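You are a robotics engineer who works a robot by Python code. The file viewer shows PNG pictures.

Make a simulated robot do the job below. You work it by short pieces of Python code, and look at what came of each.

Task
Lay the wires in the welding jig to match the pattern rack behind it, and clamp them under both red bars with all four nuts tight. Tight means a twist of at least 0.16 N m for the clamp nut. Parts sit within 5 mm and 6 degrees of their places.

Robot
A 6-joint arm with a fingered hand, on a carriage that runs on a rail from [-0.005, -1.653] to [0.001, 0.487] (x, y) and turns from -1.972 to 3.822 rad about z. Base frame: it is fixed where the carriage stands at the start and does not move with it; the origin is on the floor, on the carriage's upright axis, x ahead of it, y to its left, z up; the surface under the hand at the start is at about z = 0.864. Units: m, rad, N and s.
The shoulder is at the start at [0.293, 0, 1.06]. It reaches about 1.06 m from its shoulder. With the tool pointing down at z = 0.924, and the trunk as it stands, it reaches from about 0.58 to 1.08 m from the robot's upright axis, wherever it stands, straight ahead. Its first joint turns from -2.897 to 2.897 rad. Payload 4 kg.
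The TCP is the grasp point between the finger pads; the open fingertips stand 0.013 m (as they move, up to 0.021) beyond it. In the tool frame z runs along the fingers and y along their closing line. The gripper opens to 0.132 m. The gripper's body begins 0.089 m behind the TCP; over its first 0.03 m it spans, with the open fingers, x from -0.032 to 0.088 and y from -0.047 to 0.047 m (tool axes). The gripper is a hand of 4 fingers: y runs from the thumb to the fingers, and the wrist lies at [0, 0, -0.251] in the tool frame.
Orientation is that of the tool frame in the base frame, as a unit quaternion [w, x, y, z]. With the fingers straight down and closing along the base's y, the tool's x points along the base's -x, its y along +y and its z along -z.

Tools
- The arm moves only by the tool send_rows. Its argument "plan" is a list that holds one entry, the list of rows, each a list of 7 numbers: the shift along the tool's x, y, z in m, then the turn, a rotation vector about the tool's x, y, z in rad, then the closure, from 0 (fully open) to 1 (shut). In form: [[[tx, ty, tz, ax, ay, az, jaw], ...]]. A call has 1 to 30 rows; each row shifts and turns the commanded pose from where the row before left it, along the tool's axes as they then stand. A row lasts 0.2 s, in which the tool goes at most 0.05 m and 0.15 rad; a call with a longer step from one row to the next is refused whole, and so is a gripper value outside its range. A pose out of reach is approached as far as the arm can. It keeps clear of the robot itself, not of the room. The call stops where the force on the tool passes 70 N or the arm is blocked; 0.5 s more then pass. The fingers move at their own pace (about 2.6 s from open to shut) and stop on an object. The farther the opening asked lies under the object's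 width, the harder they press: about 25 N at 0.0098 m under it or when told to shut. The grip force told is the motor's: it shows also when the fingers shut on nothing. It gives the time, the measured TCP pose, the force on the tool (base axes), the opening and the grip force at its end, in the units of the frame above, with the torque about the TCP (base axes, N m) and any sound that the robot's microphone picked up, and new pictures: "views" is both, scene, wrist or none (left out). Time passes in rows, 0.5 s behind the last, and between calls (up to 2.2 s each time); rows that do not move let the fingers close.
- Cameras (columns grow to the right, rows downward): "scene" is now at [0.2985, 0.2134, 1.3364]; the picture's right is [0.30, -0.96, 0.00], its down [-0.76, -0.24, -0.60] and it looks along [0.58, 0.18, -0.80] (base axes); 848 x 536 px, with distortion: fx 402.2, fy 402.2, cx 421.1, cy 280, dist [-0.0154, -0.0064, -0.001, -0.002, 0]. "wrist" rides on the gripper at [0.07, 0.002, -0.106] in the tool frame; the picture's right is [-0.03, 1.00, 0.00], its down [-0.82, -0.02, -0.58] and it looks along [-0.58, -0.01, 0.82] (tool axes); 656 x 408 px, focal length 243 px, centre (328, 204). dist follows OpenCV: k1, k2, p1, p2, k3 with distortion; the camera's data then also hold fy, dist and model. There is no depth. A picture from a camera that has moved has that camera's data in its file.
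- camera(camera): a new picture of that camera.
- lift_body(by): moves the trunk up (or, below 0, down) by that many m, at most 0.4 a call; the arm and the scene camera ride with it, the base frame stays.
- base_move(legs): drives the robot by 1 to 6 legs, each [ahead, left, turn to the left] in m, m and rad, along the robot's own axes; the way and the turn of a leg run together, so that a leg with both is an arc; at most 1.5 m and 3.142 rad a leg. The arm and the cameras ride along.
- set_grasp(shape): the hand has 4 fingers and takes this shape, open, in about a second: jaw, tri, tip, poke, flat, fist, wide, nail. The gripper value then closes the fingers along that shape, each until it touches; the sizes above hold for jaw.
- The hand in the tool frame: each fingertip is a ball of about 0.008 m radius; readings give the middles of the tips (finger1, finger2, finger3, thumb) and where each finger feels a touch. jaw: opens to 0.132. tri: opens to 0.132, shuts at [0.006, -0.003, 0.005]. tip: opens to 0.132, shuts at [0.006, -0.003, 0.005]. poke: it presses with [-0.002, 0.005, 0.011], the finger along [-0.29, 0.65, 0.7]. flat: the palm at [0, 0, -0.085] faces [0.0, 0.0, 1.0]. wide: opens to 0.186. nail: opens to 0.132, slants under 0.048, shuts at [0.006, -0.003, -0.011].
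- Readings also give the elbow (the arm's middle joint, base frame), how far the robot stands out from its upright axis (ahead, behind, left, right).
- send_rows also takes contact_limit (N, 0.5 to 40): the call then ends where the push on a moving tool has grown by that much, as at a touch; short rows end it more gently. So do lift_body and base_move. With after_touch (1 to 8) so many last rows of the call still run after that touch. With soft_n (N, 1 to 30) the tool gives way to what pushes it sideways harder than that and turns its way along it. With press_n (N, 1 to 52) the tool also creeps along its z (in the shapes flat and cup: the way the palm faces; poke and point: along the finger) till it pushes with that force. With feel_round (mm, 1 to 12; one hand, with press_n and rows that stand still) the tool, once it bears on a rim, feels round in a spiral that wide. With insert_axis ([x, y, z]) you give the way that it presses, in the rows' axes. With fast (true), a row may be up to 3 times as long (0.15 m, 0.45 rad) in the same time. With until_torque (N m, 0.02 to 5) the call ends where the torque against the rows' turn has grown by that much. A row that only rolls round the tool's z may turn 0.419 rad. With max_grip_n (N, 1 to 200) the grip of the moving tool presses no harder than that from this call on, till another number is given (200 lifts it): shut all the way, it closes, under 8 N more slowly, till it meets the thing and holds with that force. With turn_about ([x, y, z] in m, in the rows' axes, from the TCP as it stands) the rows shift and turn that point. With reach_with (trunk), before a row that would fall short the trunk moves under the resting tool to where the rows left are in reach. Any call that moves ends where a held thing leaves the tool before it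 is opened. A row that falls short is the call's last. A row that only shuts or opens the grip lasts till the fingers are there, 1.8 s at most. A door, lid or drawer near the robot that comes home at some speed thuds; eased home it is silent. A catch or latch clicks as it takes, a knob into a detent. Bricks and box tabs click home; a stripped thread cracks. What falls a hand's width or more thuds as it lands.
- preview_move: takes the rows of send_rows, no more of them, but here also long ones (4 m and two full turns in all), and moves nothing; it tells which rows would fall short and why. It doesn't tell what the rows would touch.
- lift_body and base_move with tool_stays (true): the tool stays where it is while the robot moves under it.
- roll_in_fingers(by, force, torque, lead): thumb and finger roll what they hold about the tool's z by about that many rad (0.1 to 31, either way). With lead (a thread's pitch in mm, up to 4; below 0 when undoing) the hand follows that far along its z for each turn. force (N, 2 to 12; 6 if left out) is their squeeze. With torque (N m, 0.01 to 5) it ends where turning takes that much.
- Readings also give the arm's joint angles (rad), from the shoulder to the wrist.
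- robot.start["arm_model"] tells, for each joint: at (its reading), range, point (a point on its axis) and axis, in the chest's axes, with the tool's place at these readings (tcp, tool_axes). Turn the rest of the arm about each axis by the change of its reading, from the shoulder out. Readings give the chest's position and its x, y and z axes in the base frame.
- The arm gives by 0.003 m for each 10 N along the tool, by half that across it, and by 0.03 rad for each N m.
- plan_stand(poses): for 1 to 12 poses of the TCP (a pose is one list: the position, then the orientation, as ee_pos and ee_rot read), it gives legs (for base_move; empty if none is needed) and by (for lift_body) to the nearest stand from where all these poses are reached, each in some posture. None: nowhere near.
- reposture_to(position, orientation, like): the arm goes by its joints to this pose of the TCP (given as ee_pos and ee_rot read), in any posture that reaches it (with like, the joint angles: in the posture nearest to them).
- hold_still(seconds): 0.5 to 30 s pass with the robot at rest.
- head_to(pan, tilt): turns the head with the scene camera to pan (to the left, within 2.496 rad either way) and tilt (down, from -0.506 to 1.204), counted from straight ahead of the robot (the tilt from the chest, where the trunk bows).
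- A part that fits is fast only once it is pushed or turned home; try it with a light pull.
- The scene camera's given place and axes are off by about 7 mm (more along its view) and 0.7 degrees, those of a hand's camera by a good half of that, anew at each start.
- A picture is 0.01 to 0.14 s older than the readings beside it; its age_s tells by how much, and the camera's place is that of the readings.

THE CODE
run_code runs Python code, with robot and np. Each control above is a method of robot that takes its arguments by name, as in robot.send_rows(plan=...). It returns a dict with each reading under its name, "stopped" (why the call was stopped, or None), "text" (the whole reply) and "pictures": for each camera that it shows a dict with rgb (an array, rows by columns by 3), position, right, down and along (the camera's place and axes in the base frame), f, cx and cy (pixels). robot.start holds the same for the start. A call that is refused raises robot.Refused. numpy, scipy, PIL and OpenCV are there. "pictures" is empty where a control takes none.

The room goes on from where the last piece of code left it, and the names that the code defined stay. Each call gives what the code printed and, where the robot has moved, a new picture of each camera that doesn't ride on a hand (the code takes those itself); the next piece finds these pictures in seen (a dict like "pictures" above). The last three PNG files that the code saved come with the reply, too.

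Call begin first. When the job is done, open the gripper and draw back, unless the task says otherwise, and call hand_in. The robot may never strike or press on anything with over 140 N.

Request:
begin()

```text
The code runs in /workdir/runs/start0.
t: 0.0
ee_pos: [0.7128, 0.2302, 1.1142]
ee_rot: [0.0, 0.0, 1.0, 0.0]
contact_force: [-0.4, 0.1, -0.9]
wrist_torque: [0.01, 0.0, -0.03]
gripper_width: 0.1319
grasp_force: 0.1
shape: jaw
fingertips: [[0.0175, 0.074, 0.005], [-0.0183, 0.0744, 0.0052], [-0.0172, -0.0747, 0.0052], [0.0177, -0.0739, 0.0052]]
joint angles: [-0.501, 0.18, 0.0, 1.775, 0.0, 1.187, -1.07]
elbow: [0.3915, 0.0554, 1.4714]
trunk travel left (down, up): [-0.375, 0.253]
robot x, y, heading: [0.0016, -0.0001, -0.002]
stands out: [0.769, 0.3, 0.718, 1.883]
chest position: [0.2932, -0.0004, 1.0593]
chest axes: [[1.0, 0.0, 0.0], [0.0, 1.0, 0.0], [0.0, 0.0, 1.0]]
head pan, tilt: [0.3, 0.923]
at 0 s; pictures: scene
```

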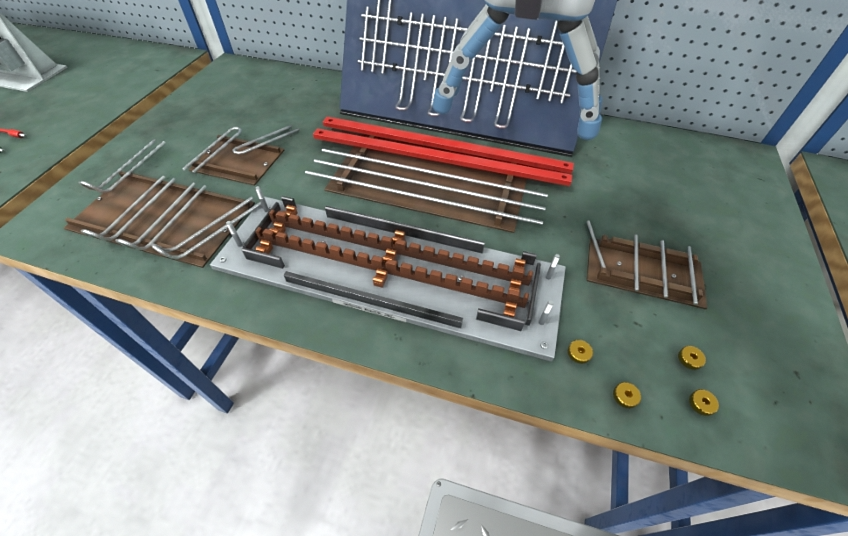

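```python
import numpy as np, cv2
from PIL import Image
print(robot.start.keys())
print(robot.start['text'])
print(robot.start['arm_model'])
r=robot.camera(camera='scene'); 
print(r['text'])
p=r['pictures']['scene']
print({k:v for k,v in p.items() if k!='rgb'})
Image.fromarray(p['rgb']).resize((1696,1072),Image.LANCZOS).save('s.png')
r=robot.camera(camera='wrist'); 
p=r['pictures']['wrist']
print({k:v for k,v in p.items() if k!='rgb'})
Image.fromarray(p['rgb']).resize((1312,816),Image.LANCZOS).save('w.png')
```

```text
dict_keys(['stopped', 'text', 't', 'ee_pos', 'ee_rot', 'contact_force', 'wrist_torque', 'gripper_width', 'grasp_force', 'shape', 'fingertips', 'joint angles', 'elbow', 'trunk travel left (down, up)', 'robot x, y, heading', 'stands out', 'chest position', 'chest axes', 'head pan, tilt', 'pictures', 'arm_model'])
t: 0.0
ee_pos: [0.7128, 0.2302, 1.1142]
ee_rot: [0.0, 0.0, 1.0, 0.0]
contact_force: [-0.4, 0.1, -0.9]
wrist_torque: [0.01, 0.0, -0.03]
gripper_width: 0.1319
grasp_force: 0.1
shape: jaw
fingertips: [[0.0175, 0.074, 0.005], [-0.0183, 0.0744, 0.0052], [-0.0172, -0.0747, 0.0052], [0.0177, -0.0739, 0.0052]]
joint angles: [-0.501, 0.18, 0.0, 1.775, 0.0, 1.187, -1.07]
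elbow: [0.3915, 0.0554, 1.4714]
trunk travel left (down, up): [-0.375, 0.253]
robot x, y, heading: [0.0016, -0.0001, -0.002]
stands out: [0.769, 0.3, 0.718, 1.883]
chest position: [0.2932, -0.0004, 1.0593]
chest axes: [[1.0, 0.0, 0.0], [0.0, 1.0, 0.0], [0.0, 0.0, 1.0]]
head pan, tilt: [0.3, 0.923]
{'at': [-0.50161, 0.17907, 0.0, 1.7757, -0.00017, 1.18682, -1.06901], 'range': [[-2.86234, 2.86234], [-1.46608, 2.05949], [0.0, 0.0], [0.03491, 2.56563], [-2.86234, 2.86234], [-2.00713, 2.00713], [-3.00197, 3.00197]], 'point': [[0.0, 0.0, -0.1625], [0.0, 0.0, 0.0], [0.0199, 0.0109, 0.1252], [0.1007, 0.0553, 0.4101], [0.2117, 0.1161, 0.4022], [0.4196, 0.2301, 0.3064], [0.4196, 0.2301, 0.2364]], 'axis': [[0.0, 0.0, -1.0], [-0.4809, 0.8768, 0.0], [0.0, 0.0, 0.0], [-0.4809, 0.8768, 0.0], [0.813, 0.4459, -0.3746], [-0.4809, 0.8768, -0.0001], [0.0001, -0.0001, -1.0]], 'slides': [False, False, False, False, False, False, False], 'tcp': [0.4196, 0.2301, 0.055], 'tool_axes': [[-1.0, 0.0, -0.0001], [0.0, 1.0, -0.0001], [0.0001, -0.0001, -1.0]]}
taken
{'position': array([0.2985, 0.2134, 1.3364]), 'right': array([ 0.2956, -0.9553,  0.    ]), 'down': array([-0.7623, -0.2358, -0.6027]), 'along': array([ 0.5758,  0.1781, -0.7979]), 'f': 402.2, 'cx': 421.1, 'cy': 280.0, 'fy': 402.2, 'dist': array([-0.0154, -0.0064, -0.001 , -0.002 ,  0.    ]), 'model': 'radial', 'age_s': 0.051}
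{'position': array([0.6414, 0.2311, 1.2208]), 'right': array([2.420e-02, 9.997e-01, 9.000e-04]), 'down': array([ 0.8161, -0.0203,  0.5775]), 'along': array([ 0.5774, -0.0132, -0.8164]), 'f': 242.6, 'cx': 328.0, 'cy': 204.0, 'age_s': 0.047}
at 0 s; pictures: s.png, w.png
```

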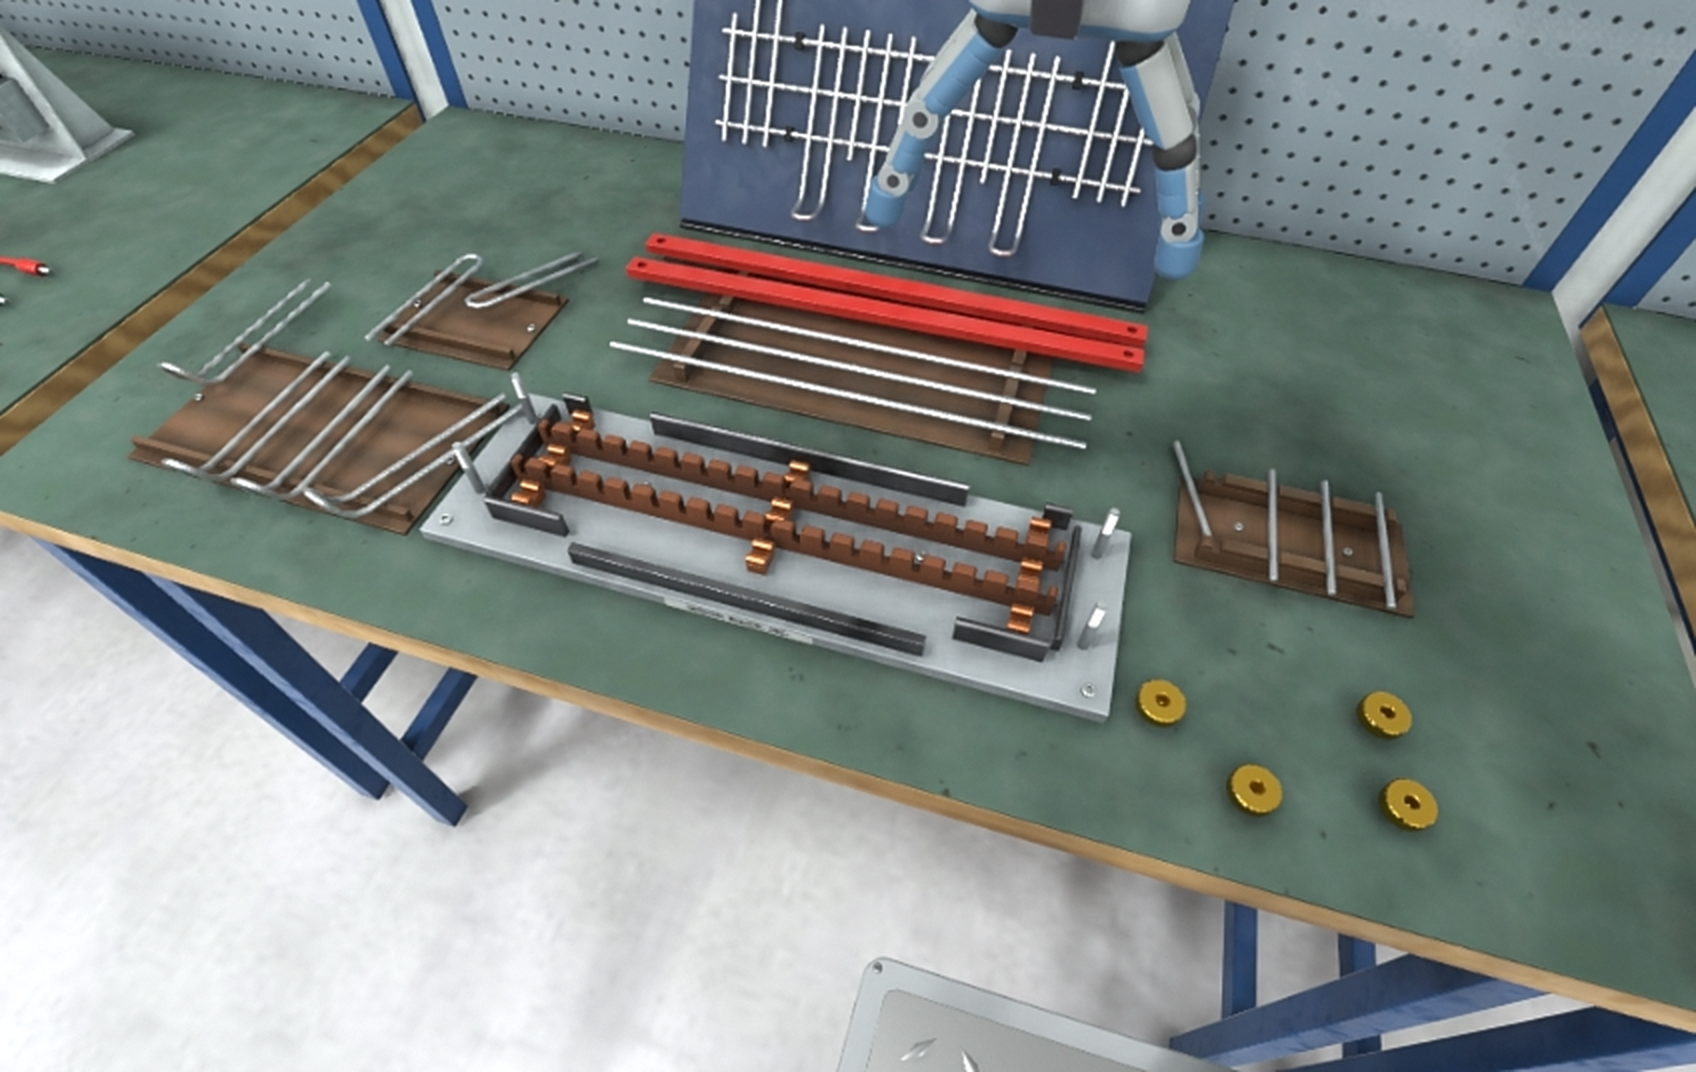

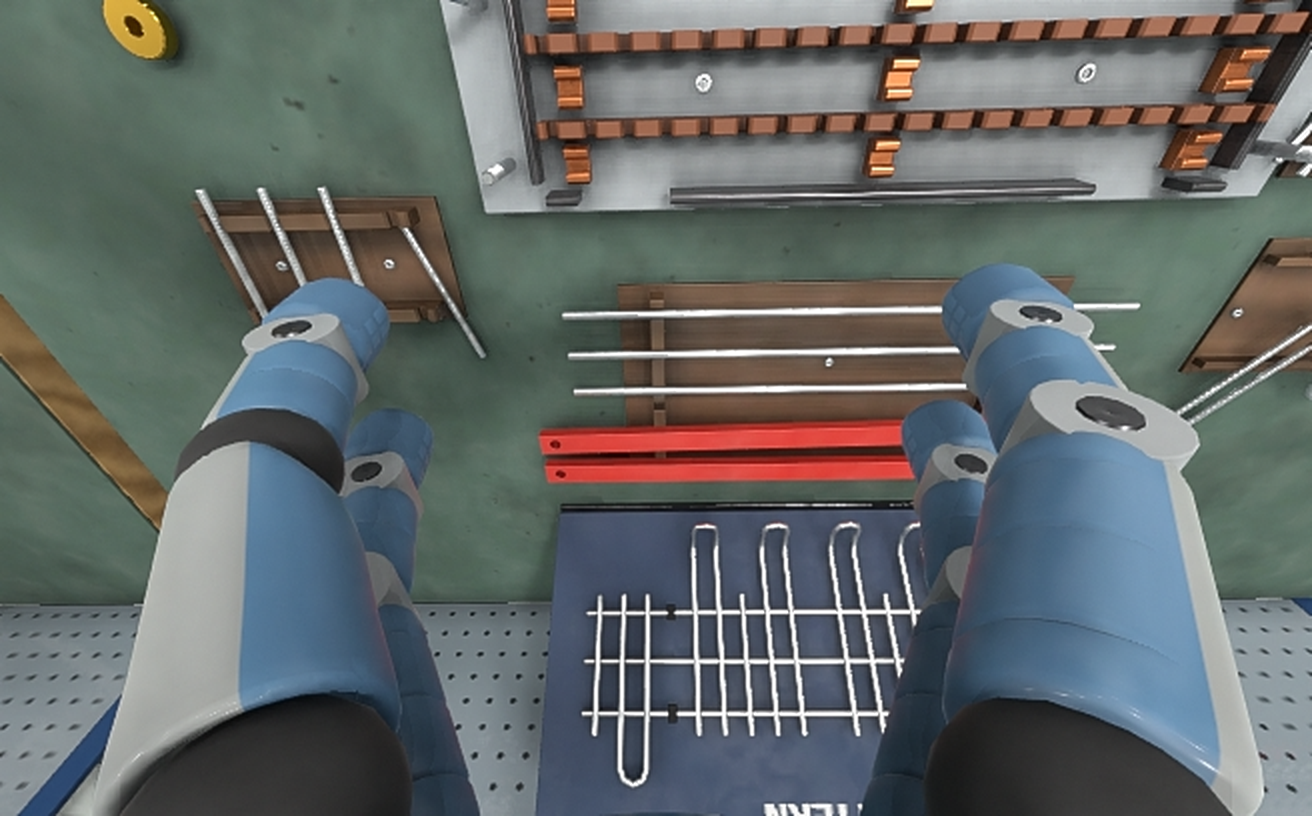

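```python
lib = r'''
import numpy as np, cv2, pickle
from PIL import Image
from scipy.spatial.transform import Rotation as Rot
def q2R(q): return Rot.from_quat([q[1],q[2],q[3],q[0]]).as_matrix()
def R2q(R):
    q=Rot.from_matrix(R).as_quat(); return [q[3],q[0],q[1],q[2]]
R0=np.diag([-1.,1,-1])
def Rz(a): return Rot.from_rotvec([0,0,a]).as_matrix()
def Ry(a): return Rot.from_rotvec([0,a,0]).as_matrix()
def Rx(a): return Rot.from_rotvec([a,0,0]).as_matrix()
def camR(p): return np.array([p['right'],p['down'],p['along']])
def Kd(p):
    K=np.array([[p['f'],0,p['cx']],[0,p.get('fy',p['f']),p['cy']],[0,0,1.]])
    d=np.array(p['dist'],float) if p.get('dist') is not None else np.zeros(5)
    return K,d
def proj(p,X):
    X=np.atleast_2d(np.array(X,float)); K,d=Kd(p)
    Xc=(X-p['position'])@camR(p).T
    x=Xc[:,0]/Xc[:,2]; y=Xc[:,1]/Xc[:,2]; r2=x*x+y*y
    k=1+d[0]*r2+d[1]*r2*r2+d[4]*r2**3
    xd=x*k+2*d[2]*x*y+d[3]*(r2+2*x*x); yd=y*k+d[2]*(r2+2*y*y)+2*d[3]*x*y
    return np.c_[K[0,0]*xd+K[0,2],K[1,1]*yd+K[1,2]]
def ray(p,uv):
    K,d=Kd(p); uv=np.array(uv,float).reshape(-1,1,2)
    n=cv2.undistortPoints(uv,K,d).reshape(-1,2)
    v=np.c_[n,np.ones(len(n))]@camR(p); return v/np.linalg.norm(v,axis=1)[:,None]
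def onz(p,uv,z):
    v=ray(p,uv); t=(z-p['position'][2])/v[:,2]; return p['position']+v*t[:,None]
def tri(obs):
    A=np.zeros((3,3));b=np.zeros(3)
    for p,uv in obs:
        v=ray(p,uv)[0]; M=np.eye(3)-np.outer(v,v); A+=M; b+=M@p['position']
    X=np.linalg.solve(A,b)
    return X,[np.round(proj(p,X)[0]-np.array(uv),1).tolist() for p,uv in obs]
def save(p,name,s=2,box=None,grid=0):
    im=p['rgb'] if isinstance(p,dict) else p
    x0,y0=0,0
    if box is not None:
        x0,y0,x1,y1=[int(b) for b in box]; x0=max(x0,0);y0=max(y0,0); im=im[y0:y1,x0:x1]
    im=cv2.resize(np.ascontiguousarray(im),None,fx=s,fy=s,interpolation=cv2.INTER_CUBIC)
    if grid:
        H,W=im.shape[:2]
        for x in range((x0//grid+1)*grid,x0+int(W/s),grid):
            X=int((x-x0+.5)*s); cv2.line(im,(X,0),(X,8),(255,255,0),1); cv2.putText(im,str(x),(X-12,20),0,.4,(255,255,0),1)
        for y in range((y0//grid+1)*grid,y0+int(H/s),grid):
            Y=int((y-y0+.5)*s); cv2.line(im,(0,Y),(8,Y),(255,255,0),1); cv2.putText(im,str(y),(10,Y+4),0,.4,(255,255,0),1)
    if name: Image.fromarray(im).save(name)
    return im
def ortho(p,xr,yr,z,res=0.0004,name=None,tick=0.01):
    # top view: up=+x, left=+y
    xs=np.arange(xr[1],xr[0],-res); ys=np.arange(yr[1],yr[0],-res)
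    Y,X=np.meshgrid(ys,xs); P=np.c_[X.ravel(),Y.ravel(),np.full(X.size,z)]
    uv=proj(p,P).astype(np.float32).reshape(X.shape+(2,))
    im=cv2.remap(p['rgb'],uv[...,0],uv[...,1],cv2.INTER_CUBIC)
    if tick:
        for x in np.arange(np.ceil(xr[0]/tick),xr[1]/tick)*tick:
            r=int(round((xr[1]-x)/res)); cv2.line(im,(0,r),(8,r),(255,255,0),1)
            if round(x/tick)%2==0: cv2.putText(im,'%.0f'%(x*1000),(10,r+4),0,.4,(255,255,0),1)
        for y in np.arange(np.ceil(yr[0]/tick),yr[1]/tick)*tick:
            c=int(round((yr[1]-y)/res)); cv2.line(im,(c,0),(c,8),(255,255,0),1)
            if round(y/tick)%2==0: cv2.putText(im,'%.0f'%(y*1000),(c-12,20),0,.4,(255,255,0),1)
    if name: Image.fromarray(im).save(name)
    return im
'''
open('lib.py','w').write(lib); exec(lib)
np.set_printoptions(precision=4,suppress=True,linewidth=150)
S0=robot.camera(camera='scene')['pictures']['scene']; W0=robot.camera(camera='wrist')['pictures']['wrist']
print(onz(S0,[(581,351),(693,357),(628,394),(705,402)],0.874))
print(onz(S0,[(211,265),(554,355),(565,266)],0.876))
print(onz(S0,[(341,112),(573,152),(66,228),(706,307)],0.864))
ortho(S0,(0.4,1.0),(-0.15,0.9),0.885,res=0.0006,name='o.png',tick=0.025)
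```

```text
[[ 0.5839  0.0878  0.874 ]
 [ 0.617  -0.0508  0.874 ]
 [ 0.5421  0.0295  0.874 ]
 [ 0.5583 -0.0595  0.874 ]]
[[0.5653 0.621  0.876 ]
 [0.567  0.1207 0.876 ]
 [0.7184 0.1204 0.876 ]]
[[ 1.0219  0.6176  0.864 ]
 [ 1.0258  0.1278  0.864 ]
 [ 0.5684  0.9105  0.864 ]
 [ 0.7128 -0.0819  0.864 ]]
at 0 s; pictures: o.png
```

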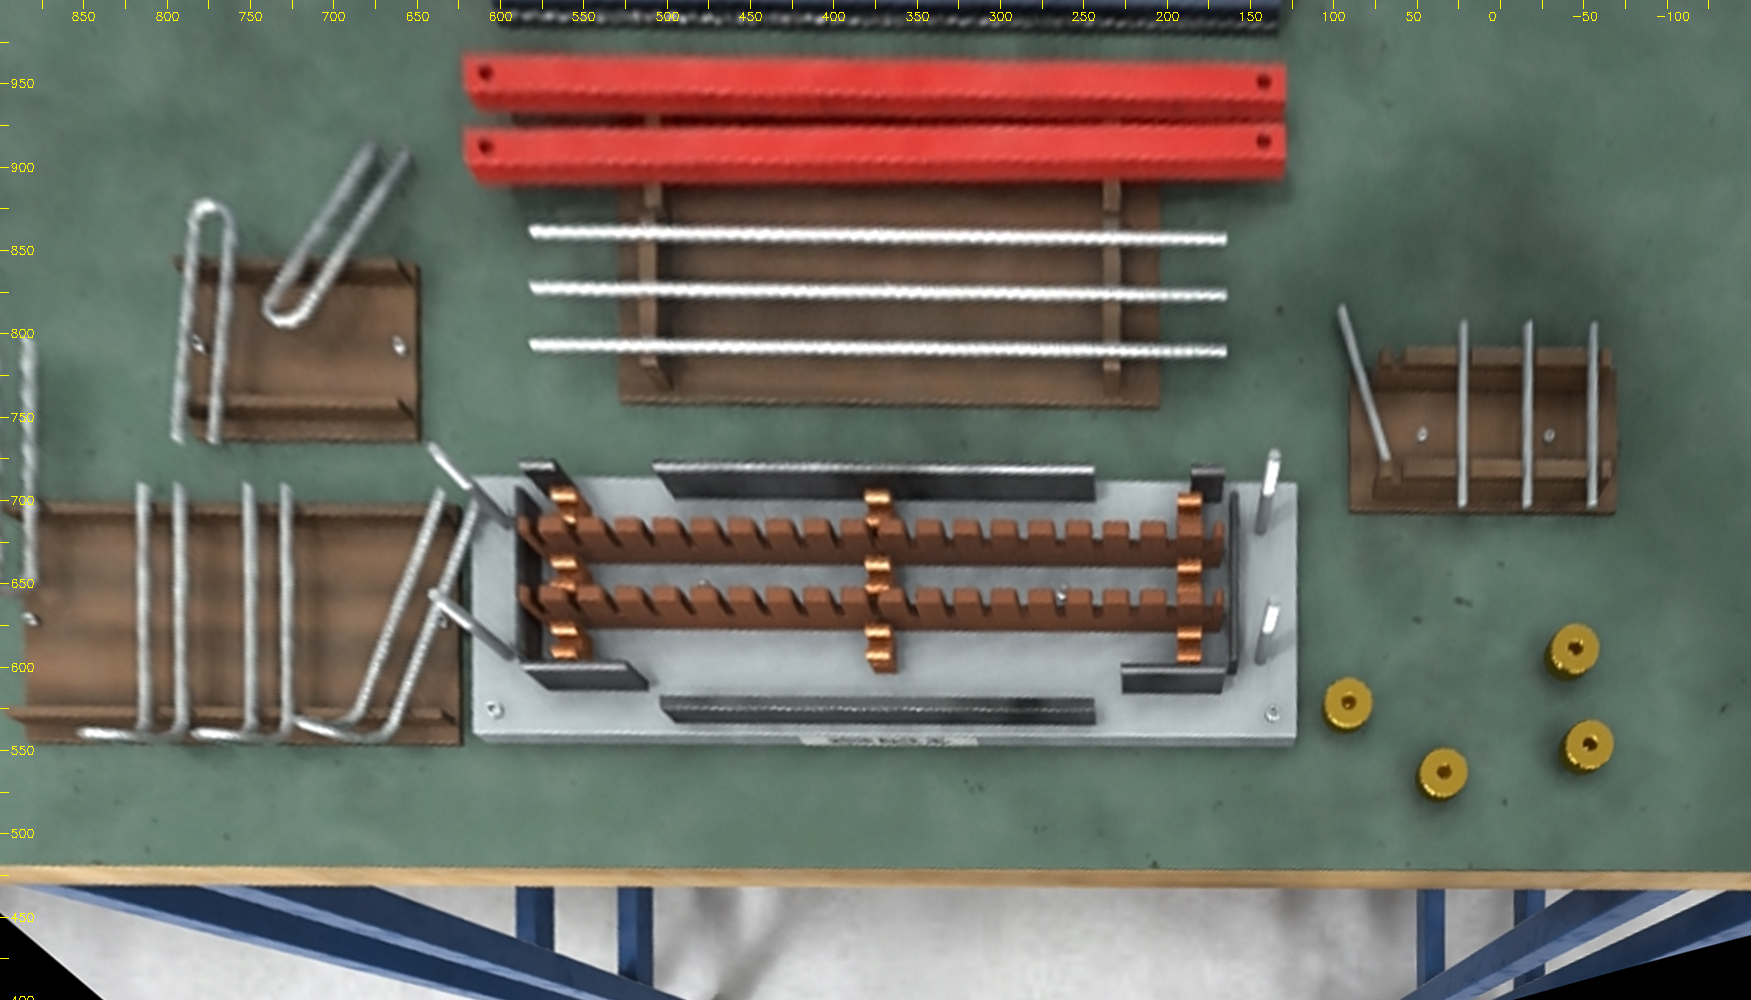

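```python
lib2 = r'''
ST={'r':None,'jaw':0.0}
LOG=[]
def upd(r):
    ST['r']=r; return r
def pose():
    r=ST['r']; return np.array(r['ee_pos'],float), q2R(r['ee_rot'])
def brief(r=None,tag=''):
    r=r or ST['r']
    R=q2R(r['ee_rot'])
    print(tag,'pos',np.round(r['ee_pos'],4),'rv',np.round(np.degrees(Rot.from_matrix(R@R0.T).as_rotvec()),1),'F',r['contact_force'],'T',r['wrist_torque'],'w',r['gripper_width'],'g',r['grasp_force'],'stop',r['stopped'])
def mkrows(p0,Ra,p1,Rb,jaw,step=0.04,astep=0.13,n=None):
    rv=Rot.from_matrix(Ra.T@Rb).as_rotvec(); d=np.array(p1)-p0
    if n is None: n=max(1,int(np.ceil(max(np.linalg.norm(d)/step,np.linalg.norm(rv)/astep))))
    rows=[];R=Ra.copy()
    for i in range(n):
        rows.append([*(R.T@d/n),*(rv/n),jaw]); R=R@Rot.from_rotvec(rv/n).as_matrix()
    return [[float(x) for x in r] for r in rows]
def send(rows,**kw):
    r=None
    for i in range(0,len(rows),30):
        r=upd(robot.send_rows(plan=[rows[i:i+30]],**kw))
        if r['stopped']: break
    ST['jaw']=rows[-1][6]
    return r
def goto(p=None,R=None,jaw=None,step=0.04,astep=0.13,quiet=False,still=0,**kw):
    p0,Ra=pose()
    if p is None:p=p0
    if R is None:R=Ra
    if jaw is None: jaw=ST['jaw']
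    rows=mkrows(p0,Ra,np.array(p,float),R,jaw,step,astep)+[[0.]*6+[float(jaw)]]*still
    r=send(rows,**kw)
    if not quiet or r['stopped']: brief(r)
    return r
def rel(d,**kw):
    p,R=pose(); return goto(p+np.array(d),R,**kw)
def cam(n):
    p=robot.camera(camera=n)['pictures'][n]
    p=dict(p); p['ee']=pose(); p['base']=ST['r']['robot x, y, heading']; p['head']=ST['r']['head pan, tilt']; p['name']=n; LOG.append(p); return p
'''
open('lib2.py','w').write(lib2); exec(lib2)
upd(robot.start)
r=goto([0.70,-0.05,1.15],R0)
print(r['text'])
r=upd(robot.head_to(pan=0.2,tilt=0.5))
S1=cam('scene'); save(S1,'s.png',2)
```

```text
pos [ 0.6991 -0.0509  1.1505] rv [0.1 0.  0. ] F [-0.2, 0.4, -0.1] T [-0.05, 0.04, 0.0] w 0.1319 g 0.0 stop None
t: 2.1
ee_pos: [0.6991, -0.0509, 1.1505]
ee_rot: [0.0, 0.0, 1.0, 0.001]
contact_force: [-0.2, 0.4, -0.1]
wrist_torque: [-0.05, 0.04, 0.0]
gripper_width: 0.1319
grasp_force: 0.0
shape: jaw
fingertips: [[0.0175, 0.074, 0.005], [-0.0183, 0.0744, 0.0052], [-0.0172, -0.0747, 0.0052], [0.0177, -0.0739, 0.0052]]
joint angles: [0.126, 0.0, 0.0, 1.897, 0.003, 1.244, -1.696]
elbow: [0.332, -0.0053, 1.4816]
joints allow a turn about the tool's z of: [4.712, -1.222]
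trunk travel left (down, up): [-0.375, 0.253]
robot x, y, heading: [0.0016, -0.0001, -0.002]
stands out: [0.745, 0.3, 0.718, 1.883]
chest position: [0.2932, -0.0003, 1.0593]
chest axes: [[1.0, 0.0001, 0.0], [-0.0001, 1.0, 0.0], [0.0, 0.0, 1.0]]
head pan, tilt: [0.3, 0.923]
at 3 s; pictures: scene, s.png
```

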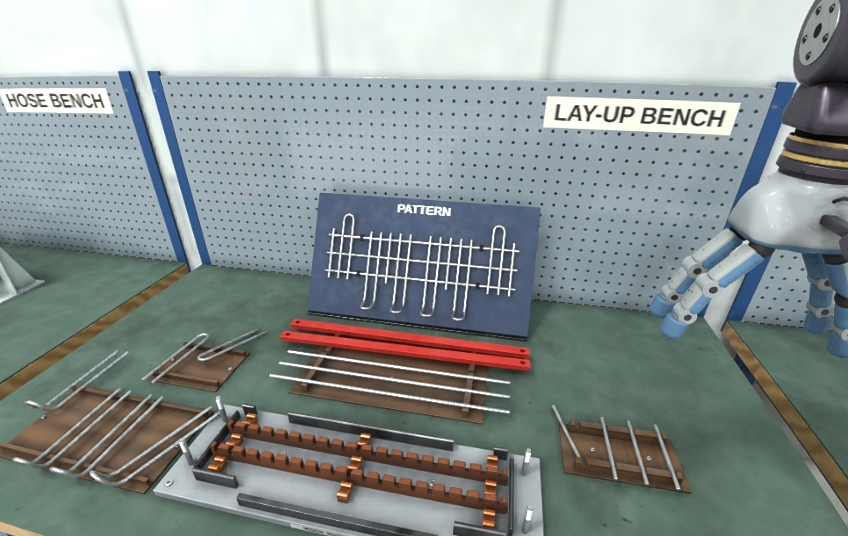

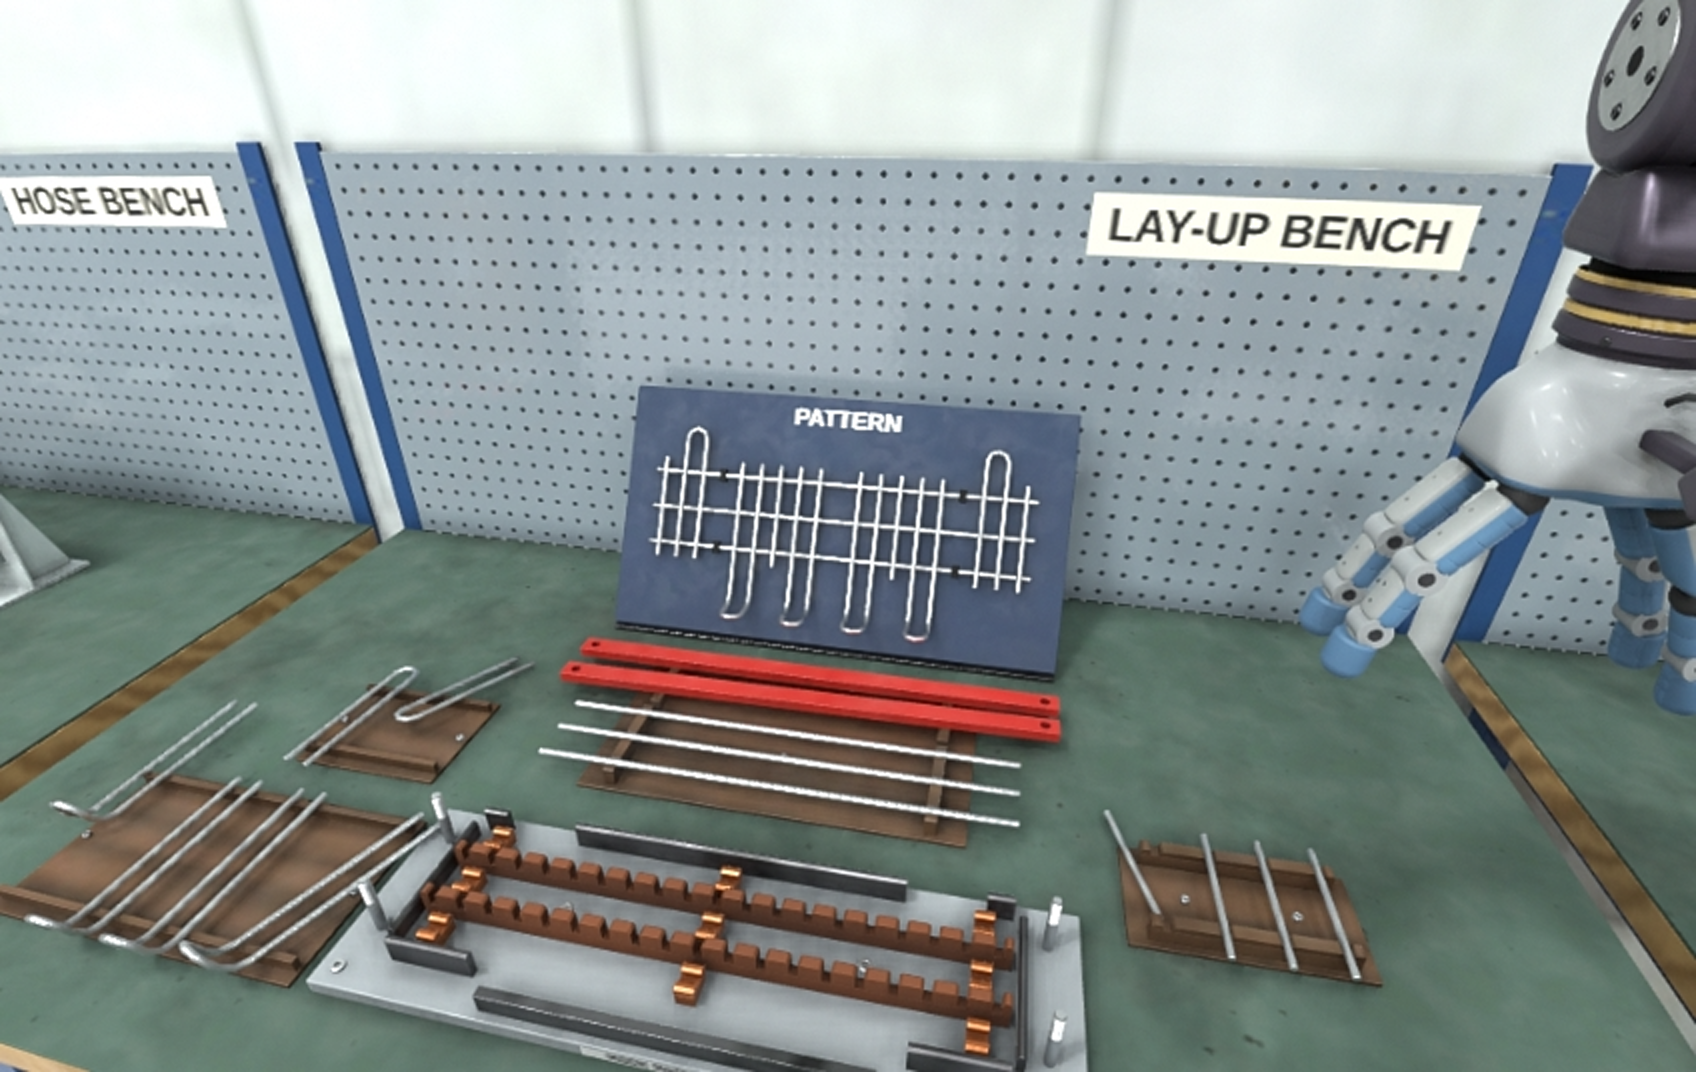

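```python
r=upd(robot.head_to(pan=0.0,tilt=0.95))
r=upd(robot.base_move(legs=[[0,0.16,0]])); print(r['text'])
S2=cam('scene'); save(S2,'s.png',2)
r=upd(robot.head_to(pan=0.0,tilt=0.5))
S3=cam('scene'); save(S3,'s2.png',5,box=(290,170,560,350))
```

```text
t: 6.3
ee_pos: [0.6986, 0.1082, 1.1497]
ee_rot: [0.0, -0.001, 1.0, 0.0]
contact_force: [-0.5, 0.1, -0.6]
wrist_torque: [0.0, 0.01, -0.01]
gripper_width: 0.1319
grasp_force: 0.1
shape: jaw
fingertips: [[0.0175, 0.074, 0.005], [-0.0183, 0.0744, 0.0052], [-0.0172, -0.0747, 0.0052], [0.0177, -0.0739, 0.0052]]
joint angles: [0.124, 0.0, 0.0, 1.897, 0.0, 1.244, -1.695]
elbow: [0.3345, 0.1557, 1.4829]
trunk travel left (down, up): [-0.375, 0.253]
robot x, y, heading: [-0.0016, 0.1596, 0.001]
stands out: [0.745, 0.3, 0.56, 2.041]
chest position: [0.2939, 0.1588, 1.0595]
chest axes: [[1.0, 0.001, 0.0], [-0.001, 1.0, 0.0], [0.0, 0.0, 1.0]]
head pan, tilt: [0.002, 0.948]
at 8 s; pictures: scene, s.png, s2.png
```

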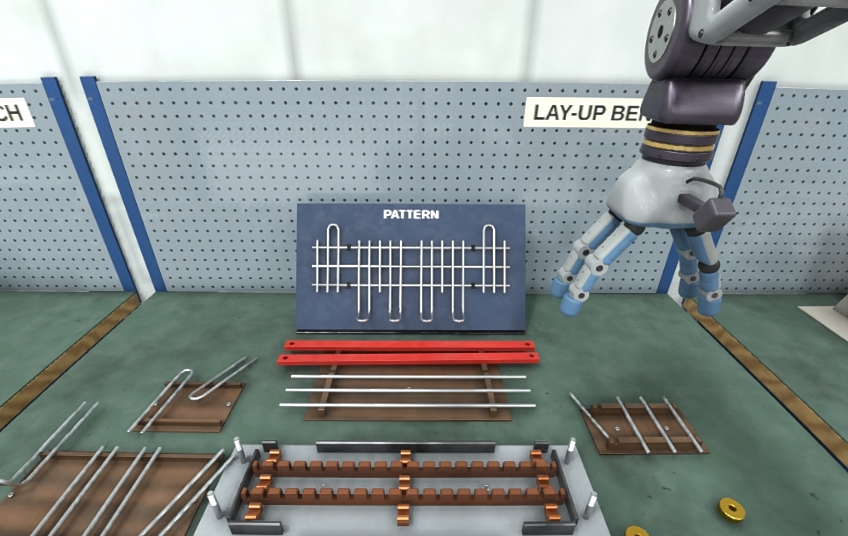

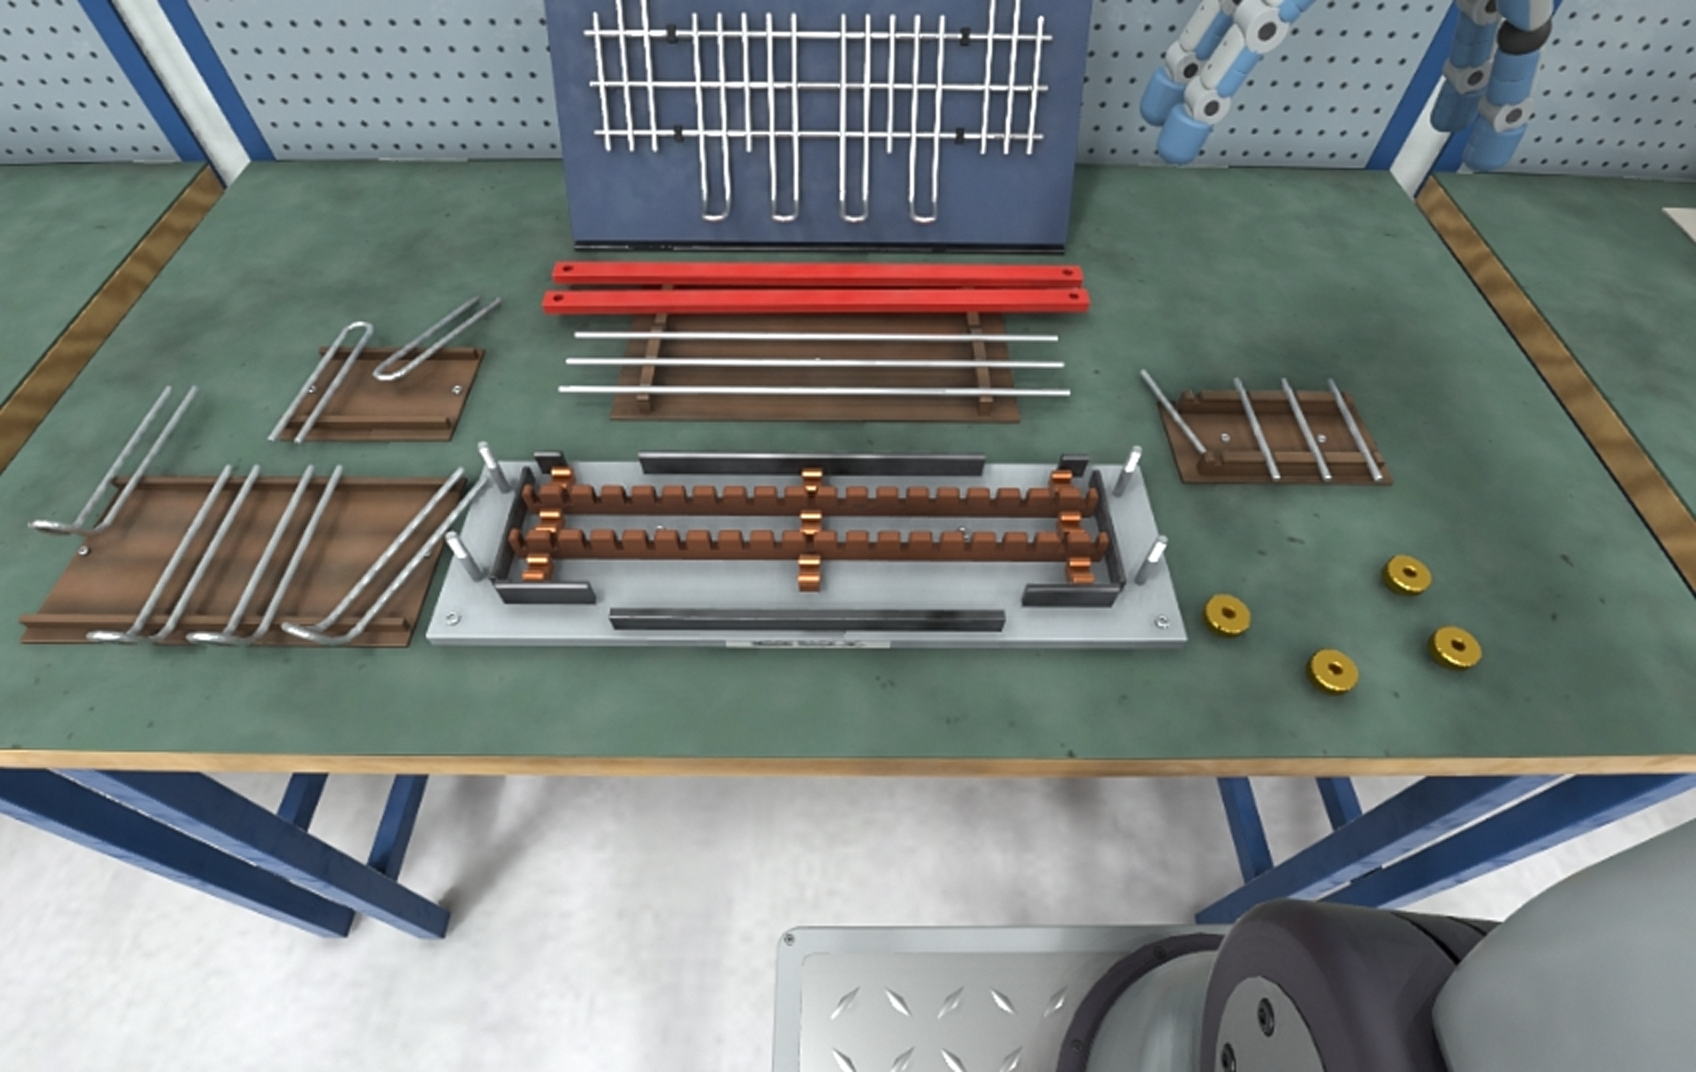

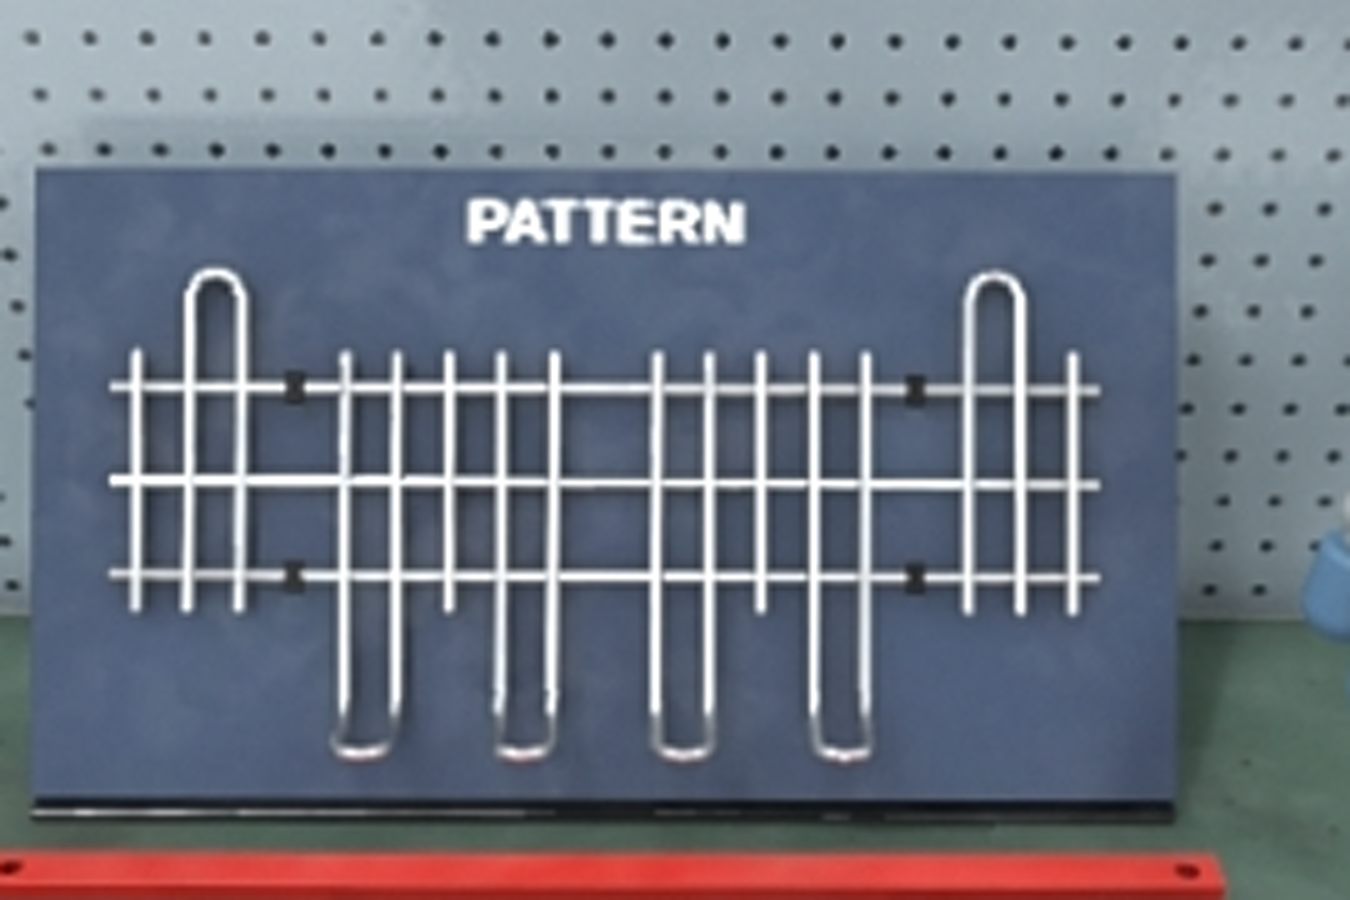

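```python
r=upd(robot.head_to(pan=0.0,tilt=0.95))
r=upd(robot.base_move(legs=[[0,0.16,0]])); print(r['robot x, y, heading'])
S4=cam('scene'); save(S4,'s.png',2)
goto([0.66,0.37,1.10],R0)
W1=cam('wrist'); save(W1,'w.png',2)
goto([0.66,0.37,1.0],R0)
W2=cam('wrist'); save(W2,'w2.png',2)
print(ST['r']['text'])
```

```text
[-0.002, 0.3209, 0.005]
 pos [0.6598 0.3696 1.1014] rv [-0.2  0.   0.1] F [0.7, 0.3, 0.1] T [0.0, 0.0, 0.0] w 0.1319 g 0.1 stop None
 pos [0.6591 0.3726 1.0004] rv [ 0.1 -0.1  0.2] F [0.2, -0.2, -0.6] T [0.02, 0.02, -0.03] w 0.1319 g 0.1 stop None
t: 12.8
ee_pos: [0.6591, 0.3726, 1.0004]
ee_rot: [0.001, -0.002, 1.0, 0.001]
contact_force: [0.2, -0.2, -0.6]
wrist_torque: [0.02, 0.02, -0.03]
gripper_width: 0.1319
grasp_force: 0.1
shape: jaw
fingertips: [[0.0175, 0.074, 0.005], [-0.0183, 0.0744, 0.0052], [-0.0172, -0.0747, 0.0052], [0.0177, -0.0739, 0.0052]]
joint angles: [-0.14, 0.066, 0.0, 2.258, 0.0, 0.817, -1.431]
elbow: [0.3593, 0.3287, 1.4814]
joints allow a turn about the tool's z of: [4.363, -1.571]
trunk travel left (down, up): [-0.375, 0.253]
robot x, y, heading: [0.0037, 0.3193, -0.002]
stands out: [0.713, 0.3, 0.398, 2.203]
chest position: [0.2943, 0.3214, 1.0606]
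chest axes: [[1.0, 0.0012, 0.0], [-0.0012, 1.0, 0.0], [0.0, 0.0, 1.0]]
head pan, tilt: [0.002, 0.949]
at 13 s; pictures: scene, s.png, w.png, w2.png
```

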